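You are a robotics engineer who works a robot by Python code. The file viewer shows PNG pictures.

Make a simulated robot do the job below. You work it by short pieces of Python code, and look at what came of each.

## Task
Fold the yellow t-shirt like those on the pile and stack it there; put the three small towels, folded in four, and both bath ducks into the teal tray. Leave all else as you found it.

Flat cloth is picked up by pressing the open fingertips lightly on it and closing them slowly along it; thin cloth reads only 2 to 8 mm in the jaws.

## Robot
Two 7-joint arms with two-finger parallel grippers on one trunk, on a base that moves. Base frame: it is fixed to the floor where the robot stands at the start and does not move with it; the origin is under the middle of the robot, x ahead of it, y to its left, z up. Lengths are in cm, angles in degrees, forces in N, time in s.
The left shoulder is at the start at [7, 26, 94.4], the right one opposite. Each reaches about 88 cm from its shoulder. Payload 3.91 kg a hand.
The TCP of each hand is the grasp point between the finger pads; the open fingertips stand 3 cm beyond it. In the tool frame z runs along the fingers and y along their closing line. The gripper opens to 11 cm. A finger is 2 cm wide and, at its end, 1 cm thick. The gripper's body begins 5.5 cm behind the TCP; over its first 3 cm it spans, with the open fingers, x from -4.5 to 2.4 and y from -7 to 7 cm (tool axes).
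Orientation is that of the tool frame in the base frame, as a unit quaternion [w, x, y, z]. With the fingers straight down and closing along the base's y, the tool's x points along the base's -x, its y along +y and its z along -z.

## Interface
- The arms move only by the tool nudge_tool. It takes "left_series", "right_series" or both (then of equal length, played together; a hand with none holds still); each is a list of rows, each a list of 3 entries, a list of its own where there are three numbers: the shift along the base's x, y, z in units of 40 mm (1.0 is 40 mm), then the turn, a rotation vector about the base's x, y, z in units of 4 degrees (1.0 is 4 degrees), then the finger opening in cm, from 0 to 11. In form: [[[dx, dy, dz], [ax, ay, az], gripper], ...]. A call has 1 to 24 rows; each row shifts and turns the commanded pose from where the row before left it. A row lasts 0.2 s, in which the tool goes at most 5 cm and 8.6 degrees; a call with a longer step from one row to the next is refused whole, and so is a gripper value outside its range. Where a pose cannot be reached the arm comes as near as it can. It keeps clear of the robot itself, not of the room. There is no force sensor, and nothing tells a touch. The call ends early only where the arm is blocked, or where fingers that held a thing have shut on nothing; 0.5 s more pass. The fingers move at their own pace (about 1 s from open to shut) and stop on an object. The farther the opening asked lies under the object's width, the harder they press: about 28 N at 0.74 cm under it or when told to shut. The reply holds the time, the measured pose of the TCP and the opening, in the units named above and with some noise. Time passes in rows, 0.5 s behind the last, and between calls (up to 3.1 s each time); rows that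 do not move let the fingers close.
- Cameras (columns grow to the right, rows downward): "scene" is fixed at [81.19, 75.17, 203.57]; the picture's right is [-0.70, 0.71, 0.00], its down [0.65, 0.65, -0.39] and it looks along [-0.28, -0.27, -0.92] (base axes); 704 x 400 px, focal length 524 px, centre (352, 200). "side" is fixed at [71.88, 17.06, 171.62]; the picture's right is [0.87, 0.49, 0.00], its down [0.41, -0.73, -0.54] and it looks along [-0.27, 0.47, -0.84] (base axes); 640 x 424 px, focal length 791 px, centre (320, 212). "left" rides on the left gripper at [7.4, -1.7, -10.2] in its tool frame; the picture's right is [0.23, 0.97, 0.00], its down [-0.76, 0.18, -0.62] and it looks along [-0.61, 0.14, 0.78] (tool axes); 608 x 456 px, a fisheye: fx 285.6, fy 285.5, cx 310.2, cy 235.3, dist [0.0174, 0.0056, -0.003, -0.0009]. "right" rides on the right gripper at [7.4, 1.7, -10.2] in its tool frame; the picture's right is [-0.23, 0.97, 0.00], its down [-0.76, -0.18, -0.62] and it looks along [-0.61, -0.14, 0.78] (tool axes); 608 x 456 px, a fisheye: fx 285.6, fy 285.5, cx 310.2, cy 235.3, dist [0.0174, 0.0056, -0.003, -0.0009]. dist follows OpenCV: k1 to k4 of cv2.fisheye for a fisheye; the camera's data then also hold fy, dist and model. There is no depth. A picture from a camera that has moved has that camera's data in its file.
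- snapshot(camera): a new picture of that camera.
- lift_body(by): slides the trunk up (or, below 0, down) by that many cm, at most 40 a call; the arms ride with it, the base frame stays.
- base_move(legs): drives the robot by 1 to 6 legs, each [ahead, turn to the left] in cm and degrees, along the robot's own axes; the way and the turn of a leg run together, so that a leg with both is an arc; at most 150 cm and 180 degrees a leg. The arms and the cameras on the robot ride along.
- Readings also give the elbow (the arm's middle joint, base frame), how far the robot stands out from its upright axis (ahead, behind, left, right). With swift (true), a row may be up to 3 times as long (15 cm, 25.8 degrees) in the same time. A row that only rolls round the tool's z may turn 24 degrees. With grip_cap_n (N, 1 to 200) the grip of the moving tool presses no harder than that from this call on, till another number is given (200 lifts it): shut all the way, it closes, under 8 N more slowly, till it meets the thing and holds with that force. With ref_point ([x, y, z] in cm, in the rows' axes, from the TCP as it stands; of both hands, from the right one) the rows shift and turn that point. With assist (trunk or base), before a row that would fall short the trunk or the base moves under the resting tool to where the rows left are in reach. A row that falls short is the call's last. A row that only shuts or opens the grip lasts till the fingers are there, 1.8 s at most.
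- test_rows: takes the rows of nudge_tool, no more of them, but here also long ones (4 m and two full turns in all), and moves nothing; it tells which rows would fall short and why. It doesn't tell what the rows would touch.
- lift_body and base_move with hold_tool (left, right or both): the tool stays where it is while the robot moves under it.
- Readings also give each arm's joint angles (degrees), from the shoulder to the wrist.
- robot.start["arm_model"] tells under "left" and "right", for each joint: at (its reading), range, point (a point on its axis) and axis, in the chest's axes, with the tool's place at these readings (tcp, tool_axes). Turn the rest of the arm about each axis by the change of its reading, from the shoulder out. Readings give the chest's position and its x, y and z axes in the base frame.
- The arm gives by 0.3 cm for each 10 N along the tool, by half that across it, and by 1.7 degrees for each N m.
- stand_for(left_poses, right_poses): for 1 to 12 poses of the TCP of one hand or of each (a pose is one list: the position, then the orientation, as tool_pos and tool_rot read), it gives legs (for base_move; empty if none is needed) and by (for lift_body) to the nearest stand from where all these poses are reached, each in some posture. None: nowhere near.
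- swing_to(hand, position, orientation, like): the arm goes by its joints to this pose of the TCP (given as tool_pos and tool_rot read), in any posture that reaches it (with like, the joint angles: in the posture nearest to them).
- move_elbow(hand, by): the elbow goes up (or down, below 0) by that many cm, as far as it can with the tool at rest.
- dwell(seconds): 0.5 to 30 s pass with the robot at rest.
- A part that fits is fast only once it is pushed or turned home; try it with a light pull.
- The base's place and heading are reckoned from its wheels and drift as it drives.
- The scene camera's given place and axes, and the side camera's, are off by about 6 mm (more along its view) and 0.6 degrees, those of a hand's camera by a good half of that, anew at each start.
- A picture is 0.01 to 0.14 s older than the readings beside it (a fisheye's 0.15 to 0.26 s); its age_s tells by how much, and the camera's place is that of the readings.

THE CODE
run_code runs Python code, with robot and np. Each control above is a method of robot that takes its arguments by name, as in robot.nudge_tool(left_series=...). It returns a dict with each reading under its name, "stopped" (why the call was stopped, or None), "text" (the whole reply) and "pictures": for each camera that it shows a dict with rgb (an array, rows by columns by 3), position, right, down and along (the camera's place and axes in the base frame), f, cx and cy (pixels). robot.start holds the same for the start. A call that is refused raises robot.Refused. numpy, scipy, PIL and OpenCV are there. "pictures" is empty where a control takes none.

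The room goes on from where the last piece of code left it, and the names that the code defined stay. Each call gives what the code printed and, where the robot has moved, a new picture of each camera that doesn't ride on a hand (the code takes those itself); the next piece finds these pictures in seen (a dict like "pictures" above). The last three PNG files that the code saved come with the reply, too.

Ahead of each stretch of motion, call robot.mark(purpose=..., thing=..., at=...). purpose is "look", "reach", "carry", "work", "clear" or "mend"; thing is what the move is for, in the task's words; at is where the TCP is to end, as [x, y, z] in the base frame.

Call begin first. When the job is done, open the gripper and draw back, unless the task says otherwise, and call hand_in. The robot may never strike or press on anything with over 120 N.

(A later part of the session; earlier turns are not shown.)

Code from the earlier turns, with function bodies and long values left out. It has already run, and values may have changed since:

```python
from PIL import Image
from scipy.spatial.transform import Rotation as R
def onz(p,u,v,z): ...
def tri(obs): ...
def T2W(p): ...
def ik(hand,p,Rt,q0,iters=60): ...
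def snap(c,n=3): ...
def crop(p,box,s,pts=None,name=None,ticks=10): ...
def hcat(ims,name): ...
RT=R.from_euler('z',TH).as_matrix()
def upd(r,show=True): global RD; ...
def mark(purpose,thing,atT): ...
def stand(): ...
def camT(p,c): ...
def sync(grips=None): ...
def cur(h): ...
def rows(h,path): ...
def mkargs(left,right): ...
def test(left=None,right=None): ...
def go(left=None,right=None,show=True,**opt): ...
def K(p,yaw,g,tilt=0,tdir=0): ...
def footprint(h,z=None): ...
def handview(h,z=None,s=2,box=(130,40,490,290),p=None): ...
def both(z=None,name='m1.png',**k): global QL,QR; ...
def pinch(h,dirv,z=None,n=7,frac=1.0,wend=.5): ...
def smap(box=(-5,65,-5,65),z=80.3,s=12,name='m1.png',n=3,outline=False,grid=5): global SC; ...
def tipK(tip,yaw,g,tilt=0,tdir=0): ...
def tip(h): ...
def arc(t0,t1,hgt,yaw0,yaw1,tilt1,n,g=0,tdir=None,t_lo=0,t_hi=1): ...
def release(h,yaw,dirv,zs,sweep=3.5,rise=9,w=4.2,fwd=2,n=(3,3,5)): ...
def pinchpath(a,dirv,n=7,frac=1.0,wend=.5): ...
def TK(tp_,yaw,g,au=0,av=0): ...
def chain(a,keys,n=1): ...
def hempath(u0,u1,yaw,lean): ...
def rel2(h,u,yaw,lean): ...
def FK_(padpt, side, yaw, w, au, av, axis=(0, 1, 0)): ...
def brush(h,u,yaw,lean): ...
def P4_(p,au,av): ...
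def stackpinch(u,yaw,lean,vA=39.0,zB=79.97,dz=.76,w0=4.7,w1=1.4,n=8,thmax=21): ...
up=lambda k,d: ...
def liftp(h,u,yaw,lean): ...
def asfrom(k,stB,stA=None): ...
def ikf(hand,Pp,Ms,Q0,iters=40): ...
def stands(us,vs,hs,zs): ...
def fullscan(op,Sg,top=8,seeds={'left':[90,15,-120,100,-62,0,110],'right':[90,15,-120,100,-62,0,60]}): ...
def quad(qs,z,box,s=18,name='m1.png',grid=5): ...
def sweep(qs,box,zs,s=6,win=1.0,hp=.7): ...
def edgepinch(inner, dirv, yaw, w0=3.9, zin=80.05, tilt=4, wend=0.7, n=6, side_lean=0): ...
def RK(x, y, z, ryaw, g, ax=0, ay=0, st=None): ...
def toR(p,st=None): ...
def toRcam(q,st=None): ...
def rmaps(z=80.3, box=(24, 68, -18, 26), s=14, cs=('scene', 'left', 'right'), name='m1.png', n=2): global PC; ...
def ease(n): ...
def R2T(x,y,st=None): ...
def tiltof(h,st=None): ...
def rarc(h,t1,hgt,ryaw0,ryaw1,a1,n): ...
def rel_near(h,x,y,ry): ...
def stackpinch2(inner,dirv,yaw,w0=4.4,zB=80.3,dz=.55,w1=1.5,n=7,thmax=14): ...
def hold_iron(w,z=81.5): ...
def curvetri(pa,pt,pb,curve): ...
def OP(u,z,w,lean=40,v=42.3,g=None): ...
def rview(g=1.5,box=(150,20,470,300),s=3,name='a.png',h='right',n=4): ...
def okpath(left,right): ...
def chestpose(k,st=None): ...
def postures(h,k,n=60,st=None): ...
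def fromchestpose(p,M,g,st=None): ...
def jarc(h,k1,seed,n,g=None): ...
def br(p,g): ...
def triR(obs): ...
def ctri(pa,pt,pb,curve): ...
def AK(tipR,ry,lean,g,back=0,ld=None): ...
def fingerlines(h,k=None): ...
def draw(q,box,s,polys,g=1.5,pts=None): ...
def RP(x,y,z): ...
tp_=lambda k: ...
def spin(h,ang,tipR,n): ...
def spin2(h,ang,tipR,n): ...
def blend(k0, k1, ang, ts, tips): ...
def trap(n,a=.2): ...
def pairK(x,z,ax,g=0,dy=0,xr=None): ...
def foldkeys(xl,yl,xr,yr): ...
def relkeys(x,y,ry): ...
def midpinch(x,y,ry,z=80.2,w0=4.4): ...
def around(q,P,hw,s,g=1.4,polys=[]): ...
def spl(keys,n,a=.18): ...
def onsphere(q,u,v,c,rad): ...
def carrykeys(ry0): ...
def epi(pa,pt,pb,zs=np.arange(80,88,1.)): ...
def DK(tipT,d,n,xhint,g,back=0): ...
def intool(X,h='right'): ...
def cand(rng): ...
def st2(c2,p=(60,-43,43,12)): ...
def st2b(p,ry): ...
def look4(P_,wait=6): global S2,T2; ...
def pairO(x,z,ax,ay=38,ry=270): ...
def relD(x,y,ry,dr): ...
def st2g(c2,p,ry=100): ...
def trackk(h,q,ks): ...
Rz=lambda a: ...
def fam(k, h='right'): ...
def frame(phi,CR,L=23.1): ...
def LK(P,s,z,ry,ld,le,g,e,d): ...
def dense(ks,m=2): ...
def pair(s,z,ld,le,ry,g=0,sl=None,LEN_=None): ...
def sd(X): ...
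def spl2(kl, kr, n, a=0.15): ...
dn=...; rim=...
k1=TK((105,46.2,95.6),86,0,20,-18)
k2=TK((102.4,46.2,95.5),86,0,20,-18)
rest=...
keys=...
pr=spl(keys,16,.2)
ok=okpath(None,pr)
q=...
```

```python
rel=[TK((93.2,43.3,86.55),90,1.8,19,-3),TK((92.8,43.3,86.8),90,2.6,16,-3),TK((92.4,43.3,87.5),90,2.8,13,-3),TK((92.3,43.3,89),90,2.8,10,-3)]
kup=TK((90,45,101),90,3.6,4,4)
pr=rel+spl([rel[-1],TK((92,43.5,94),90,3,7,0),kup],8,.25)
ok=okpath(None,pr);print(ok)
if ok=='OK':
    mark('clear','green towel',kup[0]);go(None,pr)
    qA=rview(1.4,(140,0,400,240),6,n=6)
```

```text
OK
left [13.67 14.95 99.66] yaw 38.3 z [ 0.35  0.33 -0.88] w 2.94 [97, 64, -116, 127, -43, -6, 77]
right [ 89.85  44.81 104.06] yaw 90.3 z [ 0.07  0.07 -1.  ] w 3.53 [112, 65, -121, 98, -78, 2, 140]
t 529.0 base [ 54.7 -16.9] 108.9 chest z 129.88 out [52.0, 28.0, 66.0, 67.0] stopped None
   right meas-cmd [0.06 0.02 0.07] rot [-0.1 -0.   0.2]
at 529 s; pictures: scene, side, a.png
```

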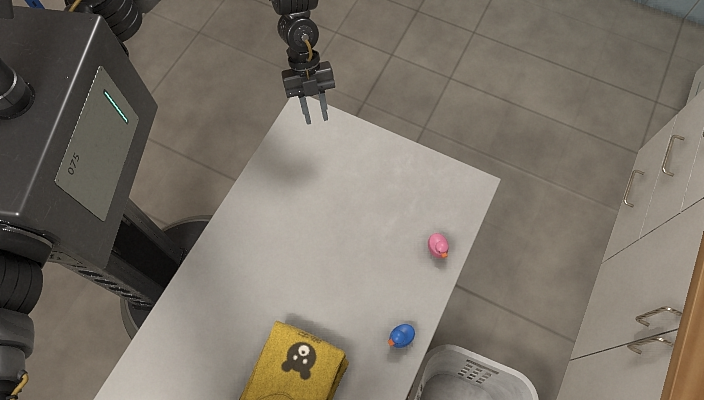

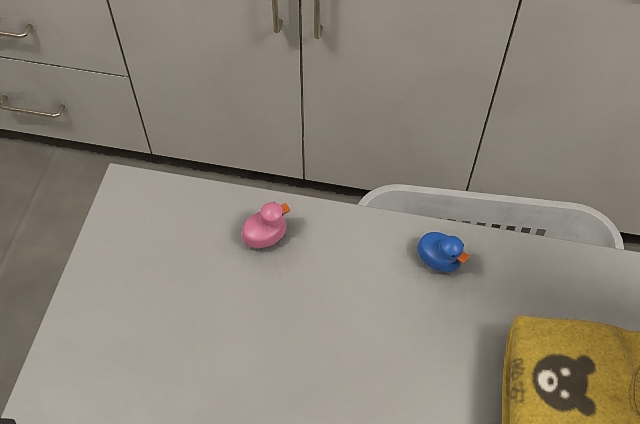

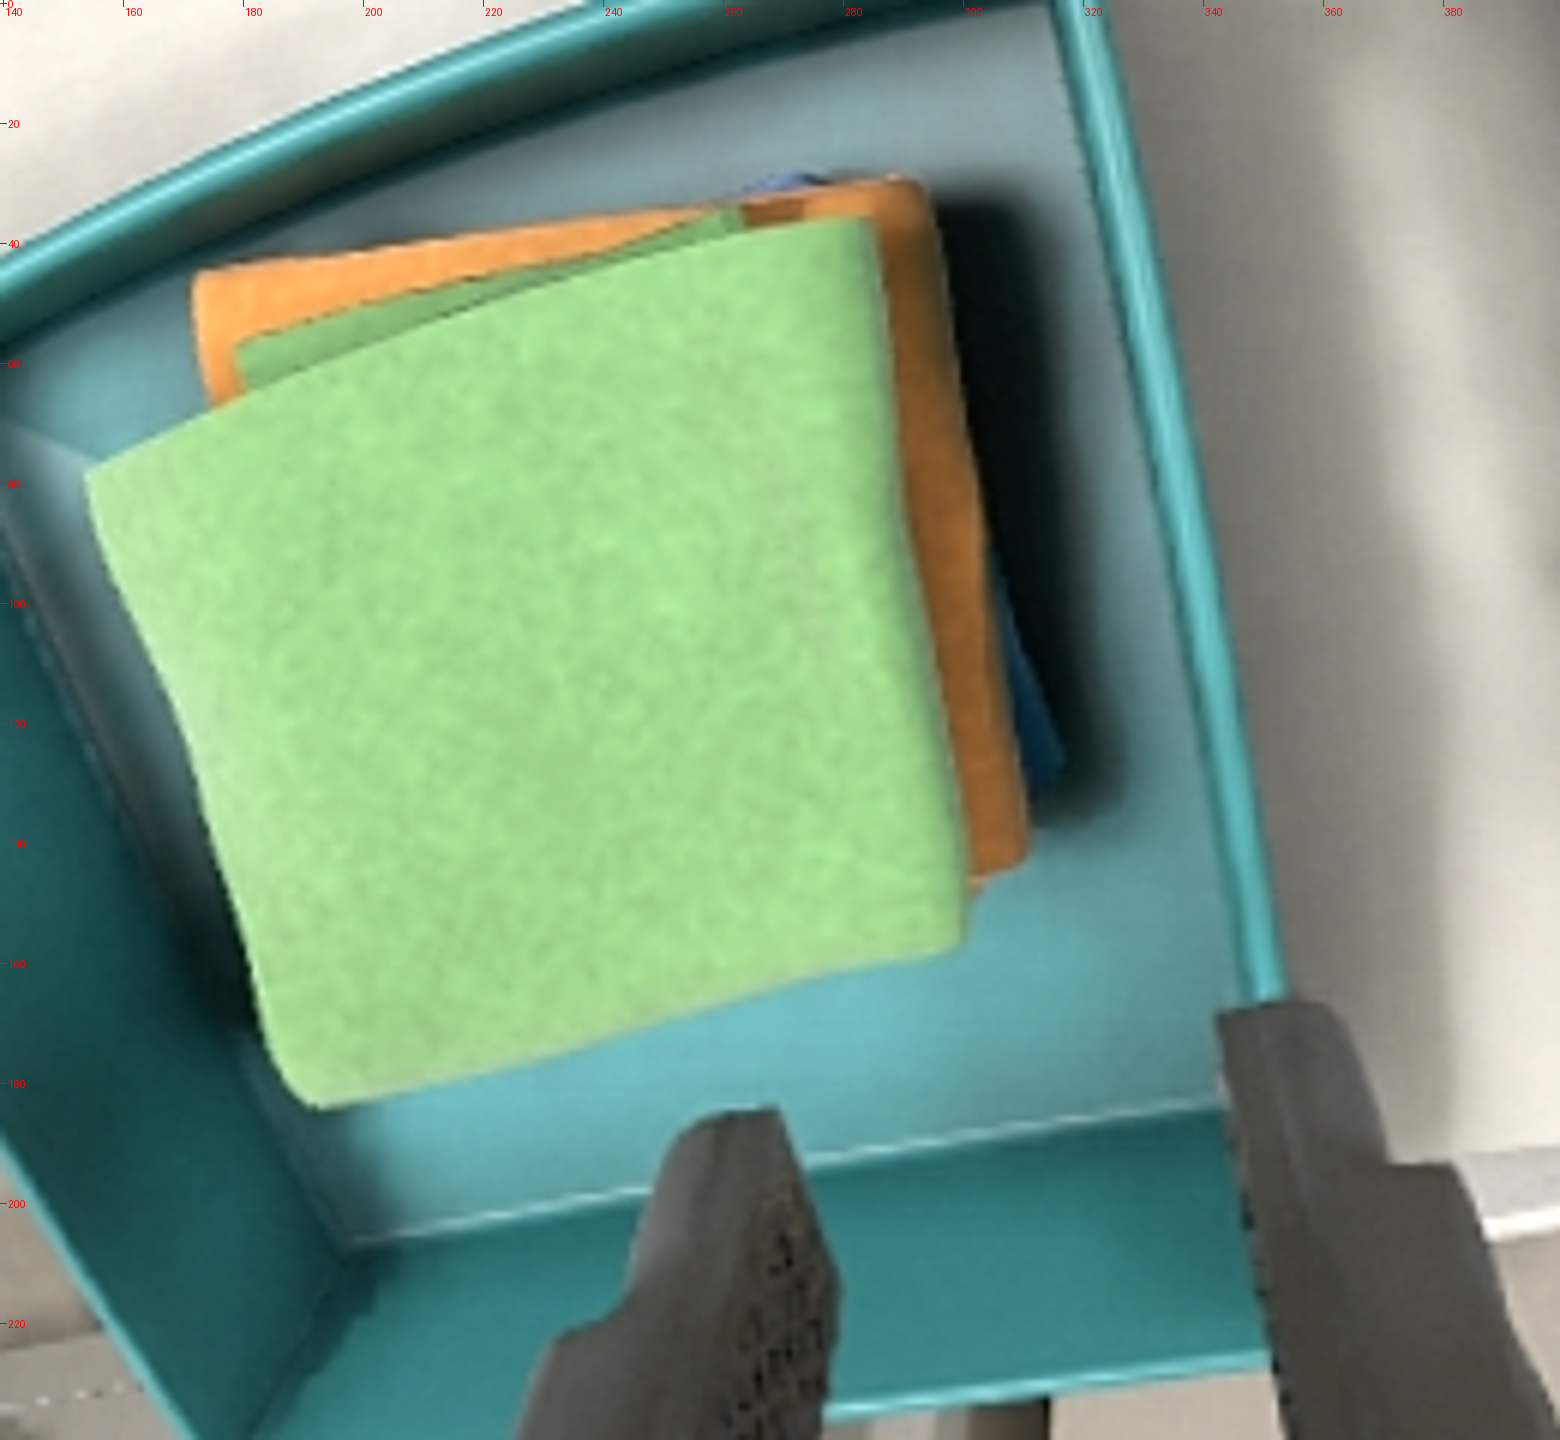

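```python
print('open top',tri([(q,133,130),(qA,154,79)]),'fold far',tri([(q,179,281),(qA,189,182)]),'lower open',tri([(q,165,97),(qA,179,57)]),'orange',tri([(q,159,77),(qA,172,45)]))
for z in(85,86,87,88): print(z,[onz(qA,*p,z)[:2].round(1).tolist() for p in[(154,79),(189,182),(245,170),(299,156),(284,36)]])
print('floor',[onz(qA,*p,80.5)[:2].round(1).tolist() for p in[(198,208),(342,183),(270,195)]],'rim',[onz(qA,*p,89.1)[:2].round(1).tolist() for p in[(280,234),(348,224)]])
SC=camT(snap('scene',8),'scene');SD=camT(snap('side',8),'side');QR=camT(snap('left',6),'left')
hcat([crop(SD,(230,190,310,260),11),crop(SD,(405,215,485,285),11)],'a.png');hcat([crop(SC,(415,222,461,268),19,ticks=5),crop(SC,(378,312,424,358),19,ticks=5)],'b.png')
```

```text
open top (array([105.07,  37.94,  86.54]), [0.07, 0.07]) fold far (array([104.79,  49.16,  89.18]), [0.05, 0.05]) lower open (array([102.18,  36.85,  85.31]), [0.0, 0.0]) orange (array([102.74,  35.38,  84.72]), [0.03, 0.03])
85 [[106.1, 37.9], [107.9, 51.2], [100.1, 51.3], [93.5, 50.9], [91.7, 38.3]]
86 [[105.4, 37.9], [107.1, 50.7], [99.6, 50.8], [93.3, 50.5], [91.6, 38.2]]
87 [[104.8, 37.9], [106.4, 50.2], [99.2, 50.3], [93.1, 50.0], [91.4, 38.2]]
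88 [[104.1, 37.9], [105.7, 49.7], [98.7, 49.8], [92.9, 49.5], [91.3, 38.2]]
floor [[112.0, 58.1], [89.8, 58.2], [100.0, 58.2]] rim [[97.3, 58.2], [89.4, 58.1]]
at 529 s; pictures: a.png, b.png
```

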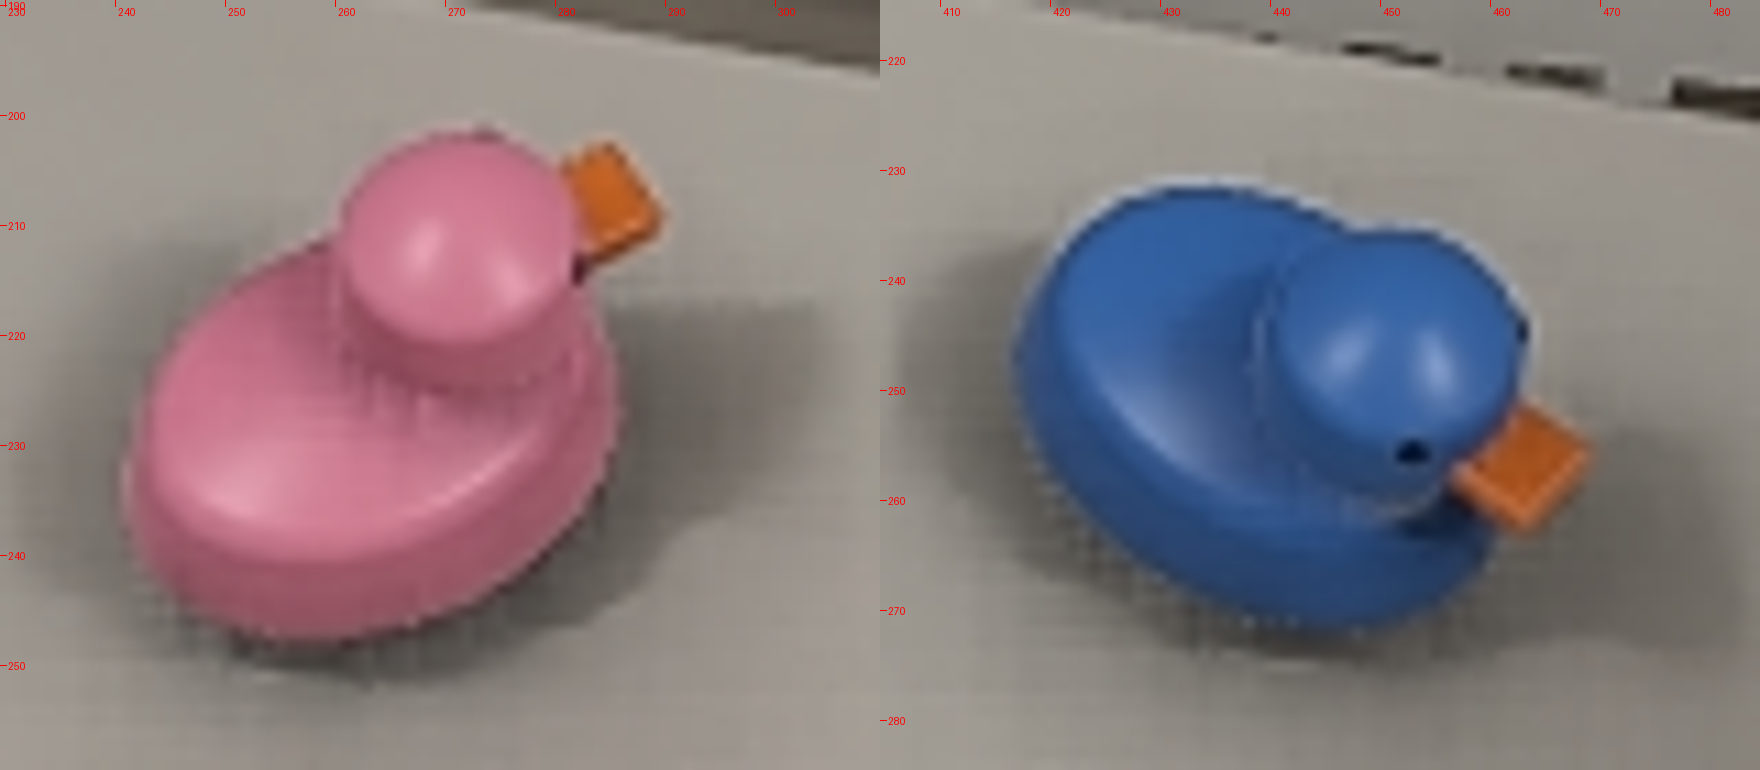

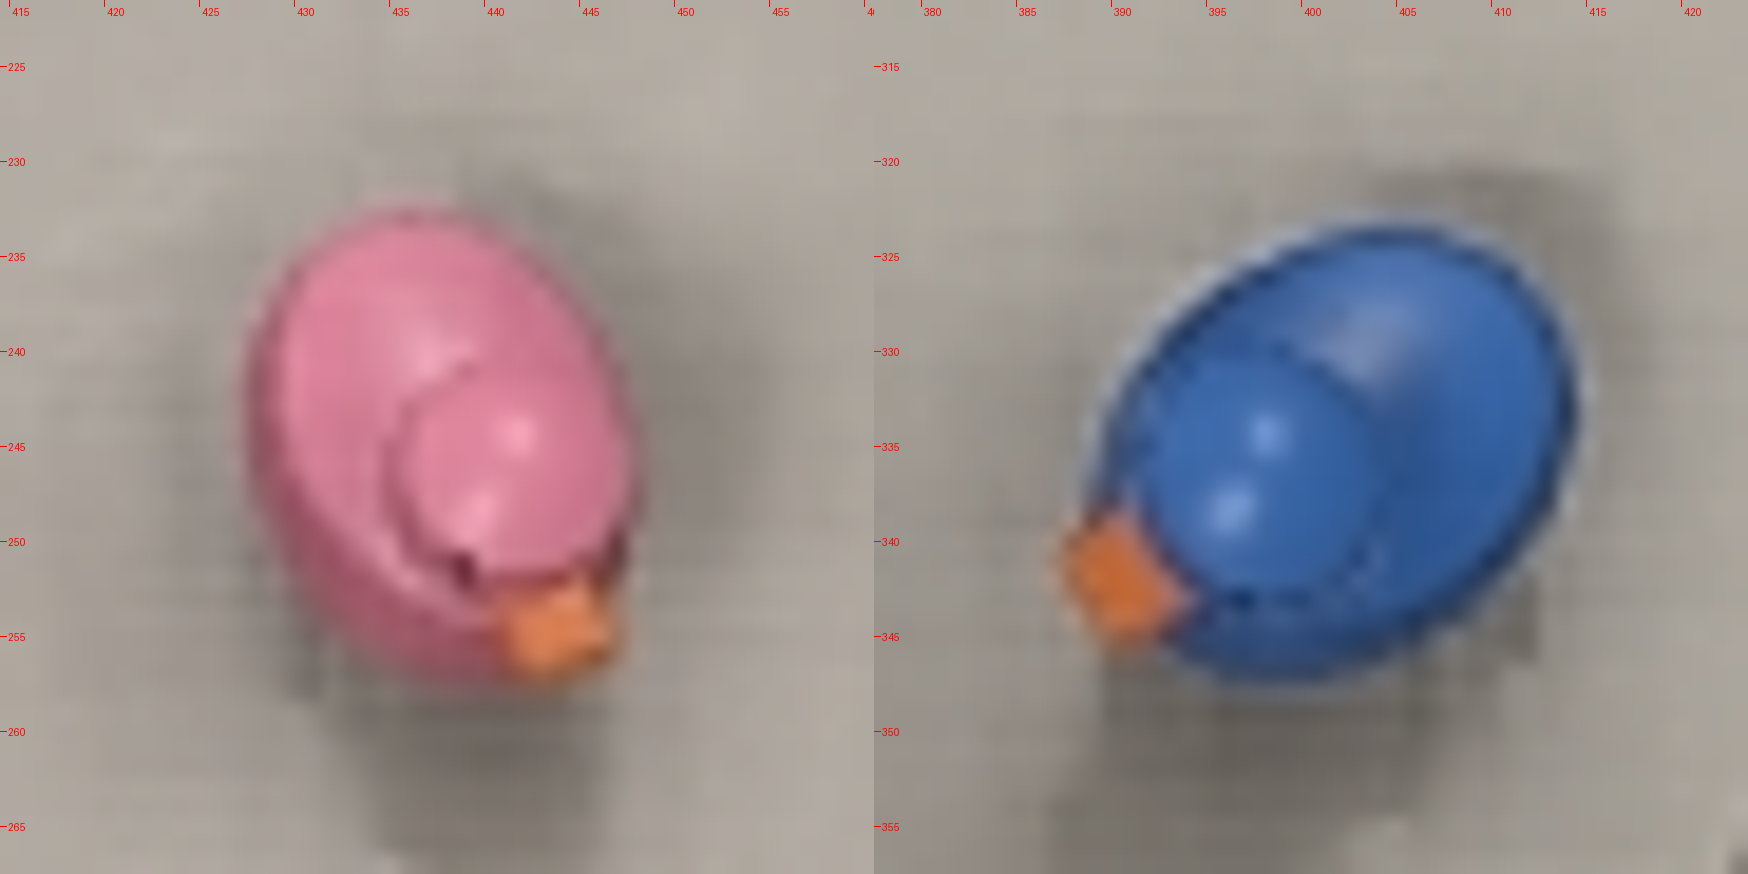

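```python
HP,e1=tri([(SD,271.3,212.8),(SC,441.2,246.6)]);HB,e2=tri([(SD,451,247.5),(SC,397.3,336.5)])
BP,e3=tri([(SD,287.3,205.8),(SC,444.6,256.3)]);BB,e4=tri([(SD,466,258.7),(SC,389,343)])
print(HP,e1,BP,e3);print(HB,e2,BB,e4)
for H,B in((HP,BP),(HB,BB)): print('dir',np.degrees(np.arctan2(B[1]-H[1],B[0]-H[0])).round(1),'len',np.linalg.norm((B-H)[:2]).round(2),'px/cm',791/((H-SD['position'])@SD['along']),toR(H).round(1))
print('body pink',tri([(SD,263.2,229.5),(SC,437.6,245)]),'blue',tri([(SD,439,251.5),(SC,401.6,335.3)]))
quad([SC,SD],81.6,(18,55,47,62),s=24,name='m1.png')
```

```text
[25.95 54.85 84.3 ] [0.06, 0.06] [27.72 56.51 84.04] [0.06, 0.06]
[49.73 54.29 84.34] [0.07, 0.07] [51.81 53.23 84.01] [0.06, 0.06]
dir 43.2 len 2.43 px/cm 7.59546706481046 [77.2  3.9 84.3]
dir -27.0 len 2.33 px/cm 7.795063173319991 [ 69.  -18.4  84.3]
body pink (array([24.89, 53.92, 81.24]), [0.03, 0.03]) blue (array([48.53, 55.09, 81.45]), [0.12, 0.12])
at 529 s; pictures: m1.png
```

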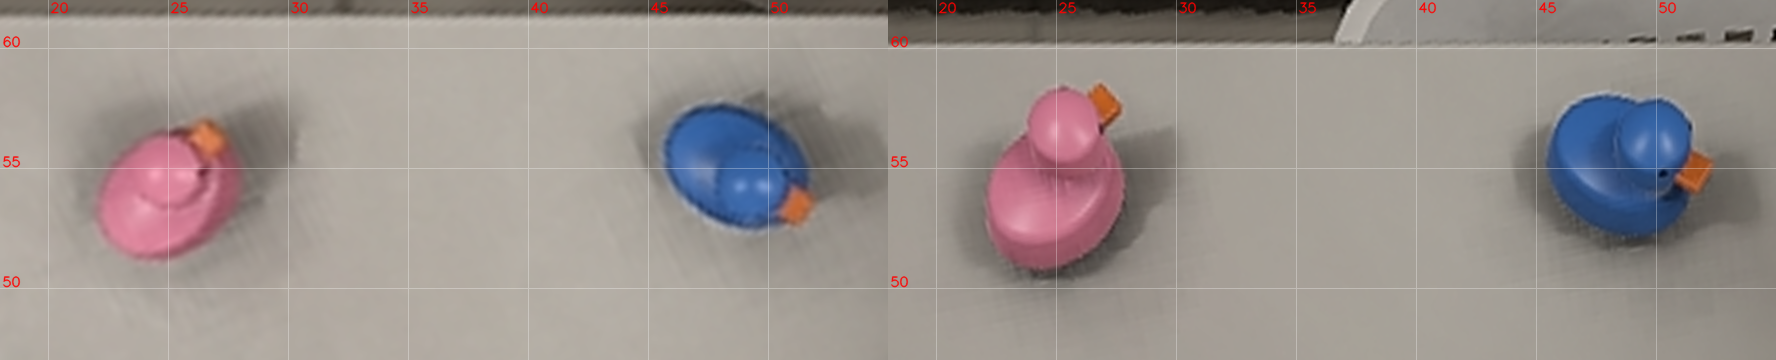

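```python
def wpose(k):
    qq=R.from_matrix(RT@k[1]).as_quat();return list(map(float,T2W(k[0])))+[float(qq[3])]+list(map(float,qq[:3]))
kB=TK((49.73,54.29,83.2),151,5);kP=TK((25.95,54.85,83.2),223,5);kB2=TK((106.5,54.4,83.7),180,3.7,0,3);kP2=TK((97,54.4,83.7),180,3.7,0,3)
for ks in([kB,kB2],[kP,kP2],[kB,kB2,kP,kP2]):
    r=robot.stand_for(right_poses=[wpose(k) for k in ks]);print(r['text'][:400])
def reachok(k,st,q=None):
    best=None
    for j3 in(-130,-100,-70):
        p,M=chestpose(k,st);q_,e_=ik('right',p,M,[80,20,j3,60,-60,10,80],150)
        if best is None or e_<best[1]-.05: best=(q_,e_)
    return round(best[1],1),int(best[0][3])
for dh in(0,15,25,30):
  for fw in(0,5):
    for zc in(130,122,115):
        a=np.radians(108.9);st=(54.7+fw*np.cos(a),-16.9+fw*np.sin(a),108.9+dh,zc)
        print(dh,fw,zc,[reachok(k,st) for k in(kB,kB2,kP,kP2)])
```

```text
legs: [[15.0, 0.0]]
by: -10.0
legs: [[0.0, 26.6], [16.77, 0.0], [0.0, -11.6]]
by: -10.0
legs: [[7.5, 0.0], [0.0, 30.0]]
by: -20.0
0 0 130 [(np.float64(0.6), 19), (np.float64(0.0), 29), (np.float64(10.0), 28), (np.float64(0.0), 50)]
0 0 122 [(np.float64(0.0), 24), (np.float64(0.0), 40), (np.float64(8.3), 16), (np.float64(0.0), 59)]
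0 0 115 [(np.float64(0.0), 32), (np.float64(0.0), 43), (np.float64(7.5), 19), (np.float64(0.0), 62)]
0 5 130 [(np.float64(0.0), 46), (np.float64(0.0), 49), (np.float64(6.7), 18), (np.float64(0.0), 65)]
0 5 122 [(np.float64(0.0), 57), (np.float64(0.0), 57), (np.float64(5.3), 23), (np.float64(0.0), 72)]
0 5 115 [(np.float64(0.0), 62), (np.float64(0.0), 58), (np.float64(4.7), 27), (np.float64(0.0), 75)]
15 0 130 [(np.float64(0.0), 55), (np.float64(0.0), 45), (np.float64(5.0), 4), (np.float64(0.0), 63)]
15 0 122 [(np.float64(0.0), 65), (np.float64(0.0), 48), (np.float64(4.0), 12), (np.float64(0.0), 68)]
15 0 115 [(np.float64(0.0), 69), (np.float64(0.0), 45), (np.float64(3.5), 18), (np.float64(0.0), 68)]
15 5 130 [(np.float64(0.0), 73), (np.float64(0.0), 56), (np.float64(2.2), 8), (np.float64(0.0), 73)]
15 5 122 [(np.float64(0.0), 82), (np.float64(0.0), 57), (np.float64(0.8), 22), (np.float64(0.0), 77)]
15 5 115 [(np.float64(0.0), 86), (np.float64(0.0), 57), (np.float64(0.4), 25), (np.float64(0.0), 79)]
25 0 130 [(np.float64(0.0), 71), (np.float64(0.0), 47), (np.float64(2.1), 7), (np.float64(0.0), 64)]
25 0 122 [(np.float64(0.0), 79), (np.float64(0.0), 43), (np.float64(0.8), 21), (np.float64(0.0), 66)]
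25 0 115 [(np.float64(0.0), 83), (np.float64(0.0), 40), (np.float64(0.4), 24), (np.float64(0.0), 69)]
25 5 130 [(np.float64(0.0), 86), (np.float64(0.0), 56), (np.float64(0.0), 36), (np.float64(0.0), 73)]
25 5 122 [(np.float64(0.0), 93), (np.float64(0.0), 54), (np.float64(0.0), 49), (np.float64(0.0), 76)]
25 5 115 [(np.float64(0.0), 98), (np.float64(0.0), 55), (np.float64(0.0), 54), (np.float64(0.0), 80)]
30 0 130 [(np.float64(0.0), 77), (np.float64(0.0), 47), (np.float64(0.5), 18), (np.float64(0.0), 64)]
30 0 122 [(np.float64(0.0), 85), (np.float64(0.0), 39), (np.float64(0.0), 35), (np.float64(0.0), 65)]
30 0 115 [(np.float64(0.0), 88), (np.float64(0.0), 37), (np.float64(0.0), 42), (np.float64(0.0), 68)]
30 5 130 [(np.float64(0.0), 90), (np.float64(0.0), 39), (np.float64(0.0), 50), (np.float64(0.0), 72)]
30 5 122 [(np.float64(0.0), 98), (np.float64(0.0), 52), (np.float64(0.0), 60), (np.float64(0.0), 75)]
30 5 115 [(np.float64(0.0), 102), (np.float64(0.0), 53), (np.float64(0.0), 64), (np.float64(0.0), 79)]
at 529 s; pictures: scene, side
```

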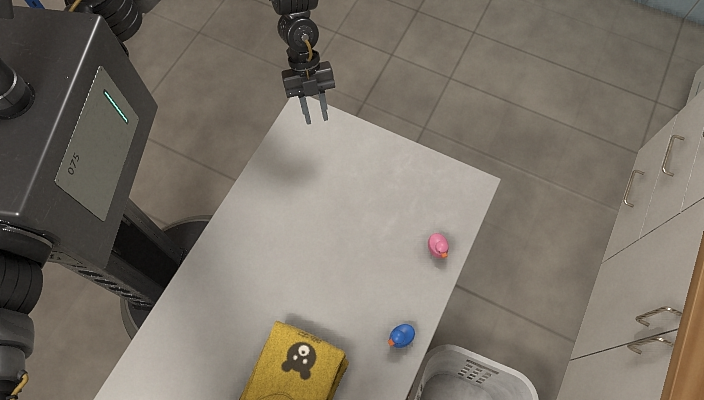

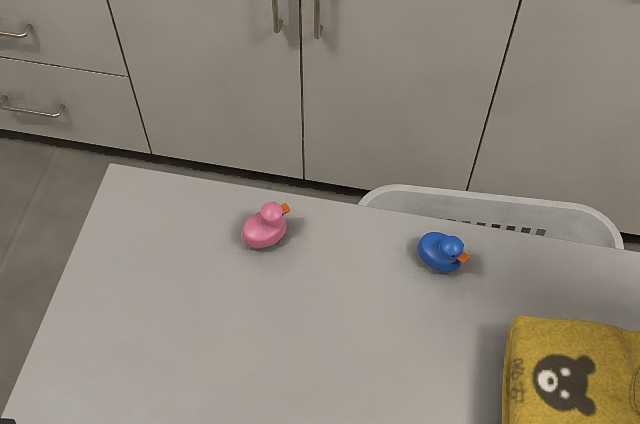

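```python
st=stand();c0=np.array(st[:2]);an=np.linspace(0,2*np.pi,60)
circ=lambda r,z:np.c_[c0[0]+r*np.cos(an),c0[1]+r*np.sin(an),np.full(60,z)]
print(SC['position'])
draw(SC,(20,120,260,380),5,[circ(16.9,80),circ(28,20),np.array([[*c0,z] for z in range(0,131,10)])],2.2,pts=[[*c0,z] for z in(20,40,60,80,100,120)]).save('a.png')
print(robot.start['text'][:1500])
```

```text
[ 69.46872477  53.48090768 204.18013074]
time: 0.0
left_tool_pos: [37.93, 41.09, 97.51]
left_tool_rot: [0.0, 0.0, 1.0, 0.0]
left_width: 10.99
left_joint angles: [-8.0, 139.1, 27.3, 115.8, -75.1, 48.5, 138.6]
left_elbow: [13.8, 49.7, 123.3]
right_tool_pos: [31.02, 6.27, 103.25]
right_tool_rot: [0.001, -0.001, 1.0, 0.001]
right_width: 10.99
right_joint angles: [153.7, -4.8, -94.1, 96.0, -65.4, 61.2, -157.1]
right_elbow: [23.8, -19.8, 127.9]
trunk travel left (down, up): [-45.4, 48.6]
robot x, y, heading: [0.06, 0.04, 0.1]
stands out: [43.0, 28.0, 58.0, 32.0]
chest position: [0.01, 0.02, 94.4]
chest axes: [[1.0, 0.0, -0.0001], [0.0, 1.0, -0.0002], [0.0001, 0.0002, 1.0]]
at 529 s; pictures: a.png
```

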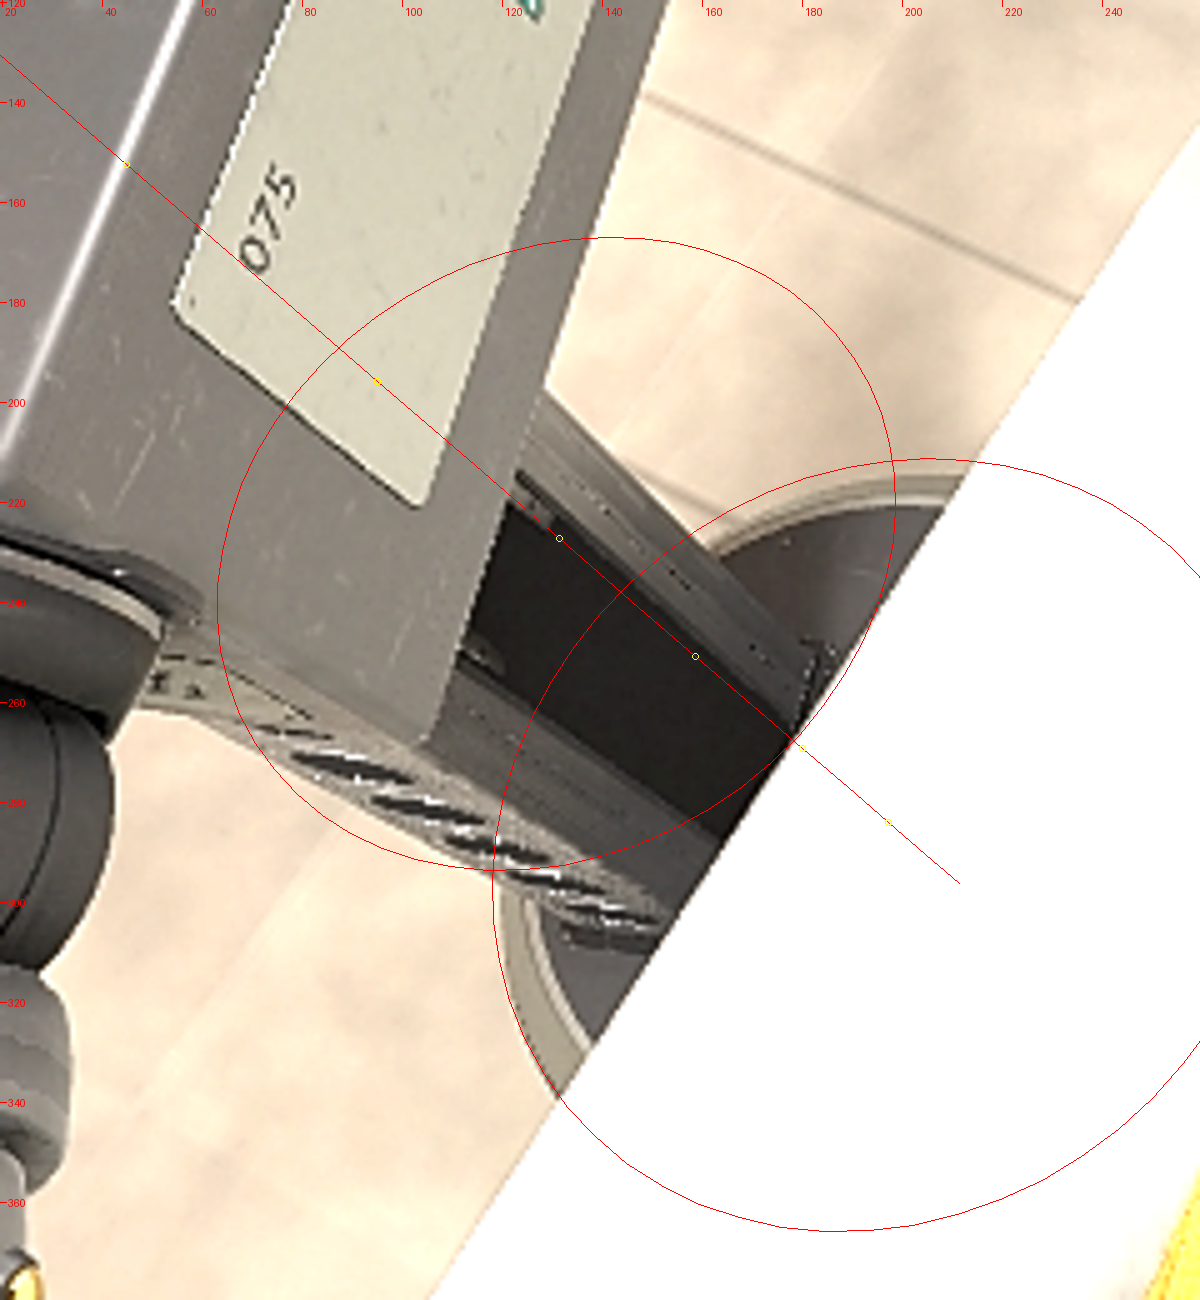

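```python
mark('reach','blue bath duck',np.array([60.5,54.1,104]))
r=robot.base_move(legs=[[0,25]]);upd(r);sync()
print(tip('right'),tip('left'))
qB=camT(snap('right',4),'right')
draw(qB,(100,0,508,300),3,[np.array([[u,61.5,80] for u in range(10,116,5)])],1.3,pts=[HB,HP,BB,BP]).save('a.png')
```

```text
left [ 3.91 -5.62 99.63] yaw 63.7 z [ 0.17  0.44 -0.88] w 2.94 [97, 64, -116, 126, -43, -6, 77]
right [ 60.04  53.96 104.14] yaw 115.6 z [ 0.04  0.09 -1.  ] w 3.53 [112, 66, -121, 98, -78, 2, 140]
t 531.1 base [ 54.8 -16.9] 134.2 chest z 129.87 out [52.0, 28.0, 66.0, 67.0] stopped None
[ 60.14888594  54.23101708 101.15442818] [ 4.43229972 -4.28490104 96.99348906]
at 531 s; pictures: scene, side, a.png
```

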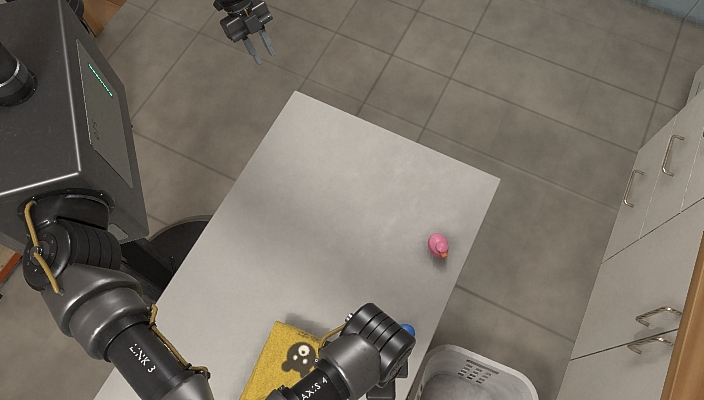

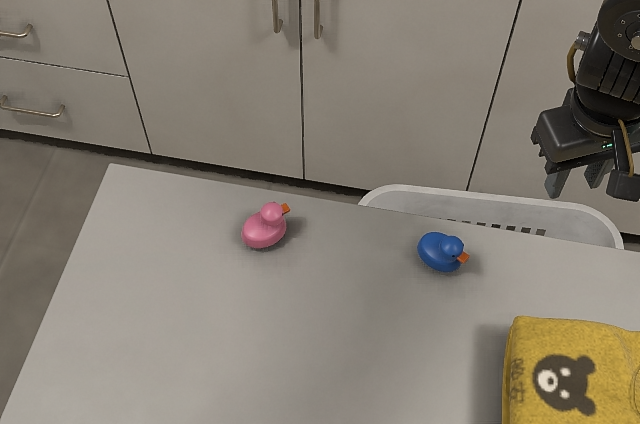

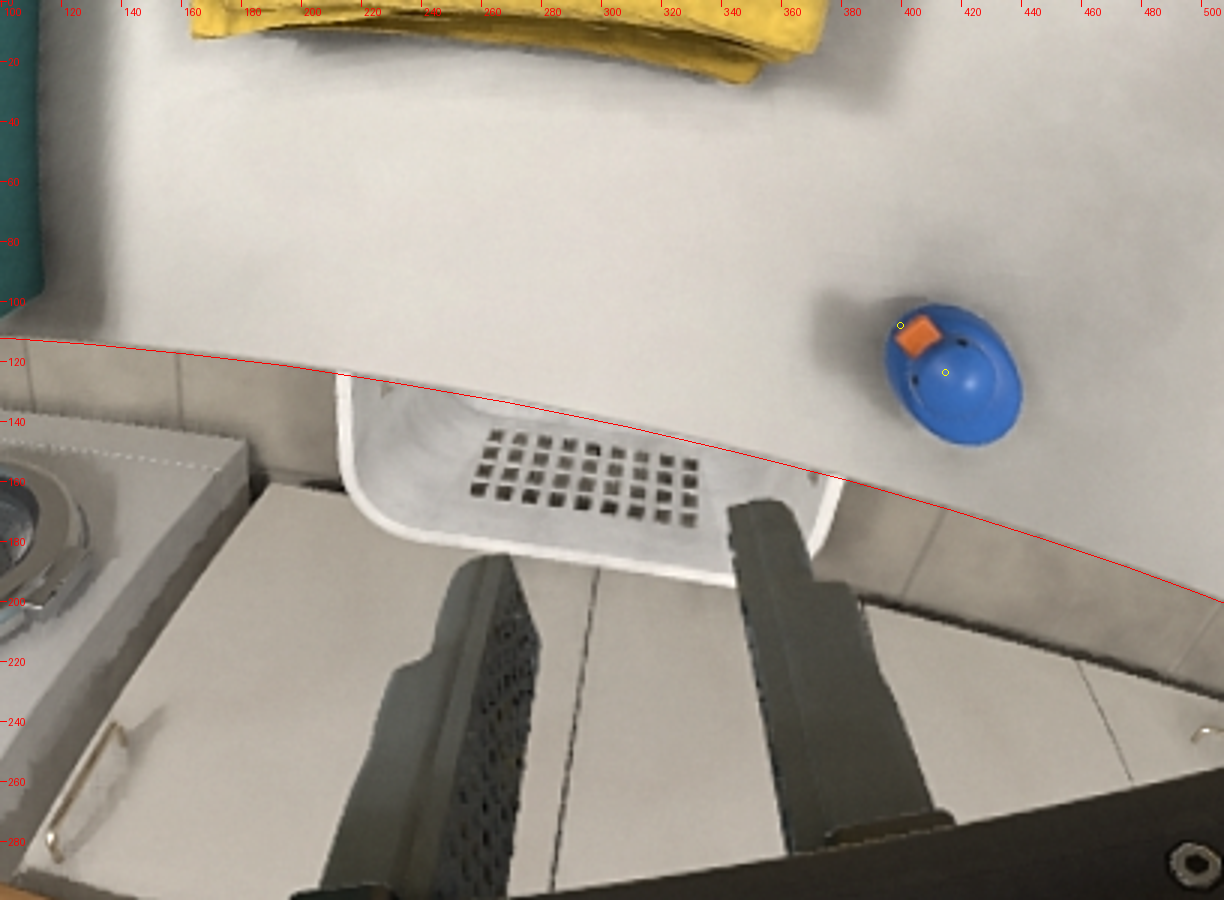

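```python
H=onz(qB,417,126,84.3);B_=onz(qB,402,108,84.0);print(H,B_,np.degrees(np.arctan2(B_[1]-H[1],B_[0]-H[0])))
H=H*.75+HB*.25
kg=TK((H[0],H[1],83.25),151,5.2)
pr=spl([cur('right'),TK((H[0]+2.5,H[1],93.5),142,5),TK((H[0],H[1],87.5),151,5.2),kg],14,.22)+[(kg[0],kg[1],0)]
kh=TK((106.3,54.3,94.5),180,0,0,4)
car=[TK((H[0],H[1],87),151,0),TK((56,54,95),155,0,0,2),TK((80,54,98),168,0,0,4),TK((100,54.3,97),178,0,0,4),kh,TK((106.3,54.45,83.75),180,0,0,4)]
test(None,pr+car)
if okpath(None,pr+car)=='OK':
    mark('reach','blue bath duck',kg[0]);go(None,pr,grip_cap_n=14)
    q=rview(1.4,(200,40,420,260),5)
```

```text
[49.35841342 54.46860352 84.3       ] [51.57148096 53.16552471 84.        ] -30.49005045610676
right_series 21 max step 24.2 cm 13.2 deg
every row is in reach
left [ 3.96 -5.57 99.65] yaw 63.6 z [ 0.17  0.44 -0.88] w 2.94 [96, 64, -117, 126, -43, -6, 76]
right [49.52 54.44 86.19] yaw 151.1 z [-0.  0. -1.] w 3.04 [85, 45, -123, 72, -54, 7, 104]
t 535.5 base [ 54.8 -16.9] 134.2 chest z 130.28 out [60.0, 28.0, 66.0, 59.0] stopped None
   right meas-cmd [ 0.07  0.02 -0.06] rot [0.2 0.2 0.1]
at 536 s; pictures: scene, side, a.png
```

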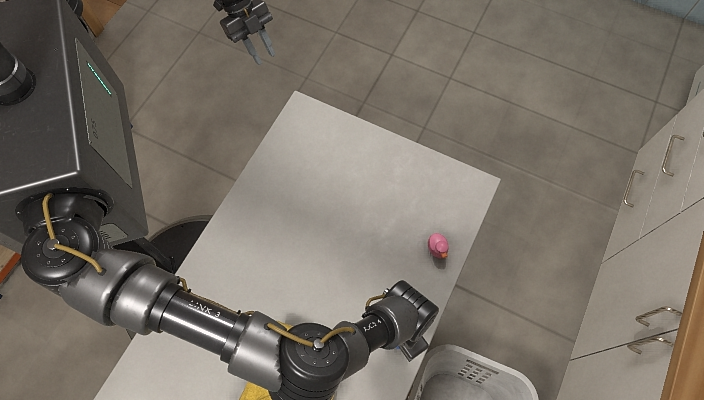

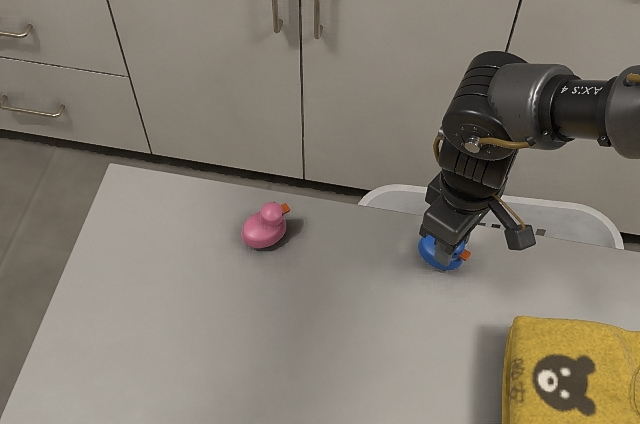

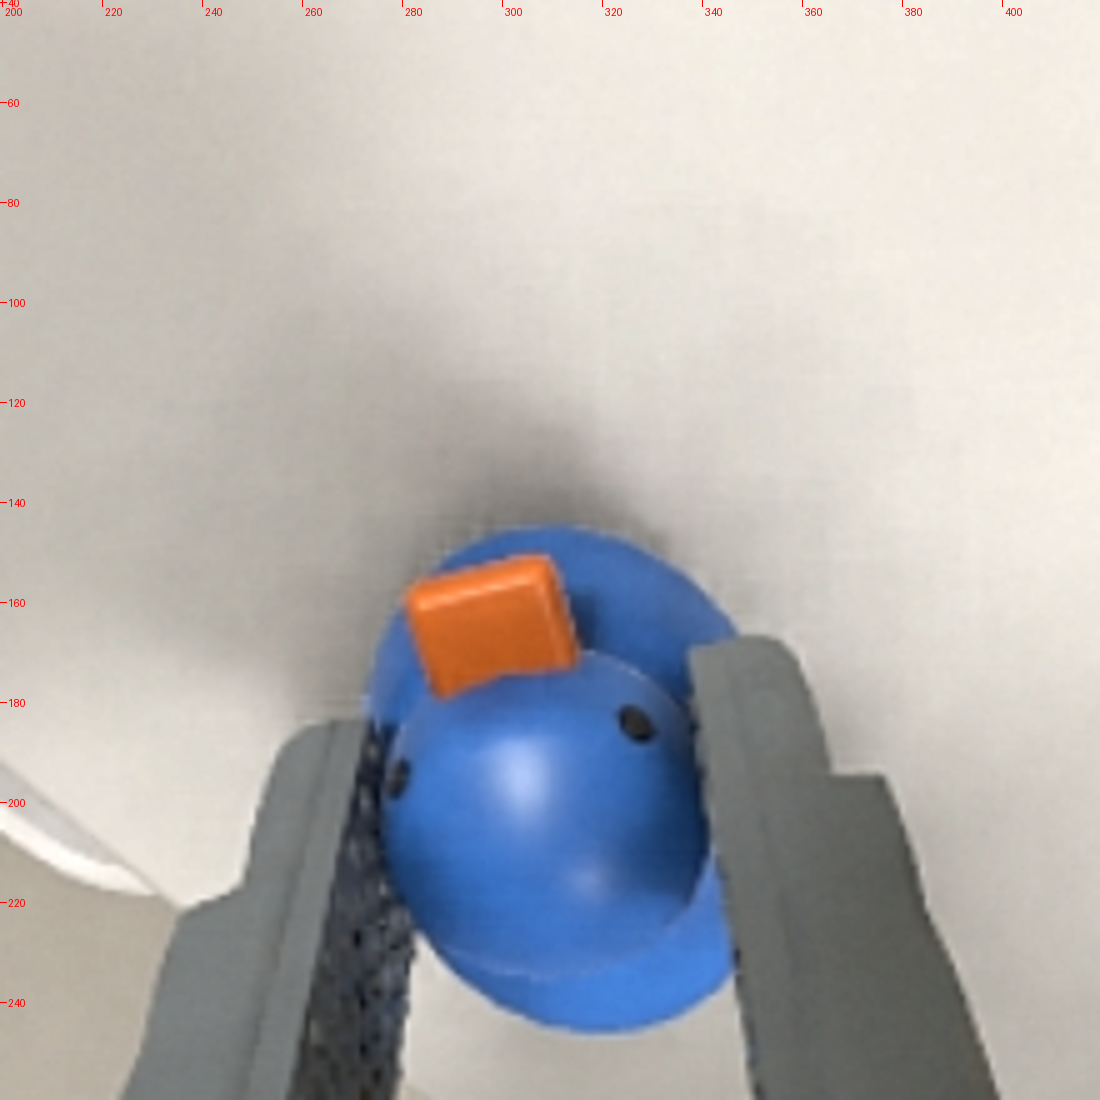

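```python
pr=spl([cur('right')]+car[:-1],24,.22)
test(None,pr)
if okpath(None,pr)=='OK':
    mark('carry','blue bath duck',car[-1][0]);go(None,pr)
    qC=camT(snap('right',6),'right')
    fl=np.array([[88.6,34.8,80.5],[111.9,34.8,80.5],[111.9,58.1,80.5],[88.6,58.1,80.5],[88.6,34.8,80.5]])
    foot=np.c_[104.9+3.15*np.cos(an),54.45+2.35*np.sin(an),np.full(60,81.8)]
    draw(qC,(180,20,520,300),5,[dn(rim),dn(fl),foot],1.4).save('a.png')
```

```text
right_series 24 max step 3.6 cm 1.8 deg
every row is in reach
left [ 3.97 -5.55 99.66] yaw 63.6 z [ 0.17  0.44 -0.88] w 2.94 [96, 64, -117, 126, -43, -6, 76]
right [106.35  54.17  97.48] yaw 180.0 z [ 0.    0.07 -1.  ] w 3.04 [66, 98, -98, 50, -63, 22, 2]
t 540.8 base [ 54.8 -16.9] 134.2 chest z 130.16 out [48.0, 28.0, 66.0, 92.0] stopped None
   right meas-cmd [ 0.05  0.08 -0.01] rot [-0.2 -0.  -0. ]
at 541 s; pictures: scene, side, a.png
```

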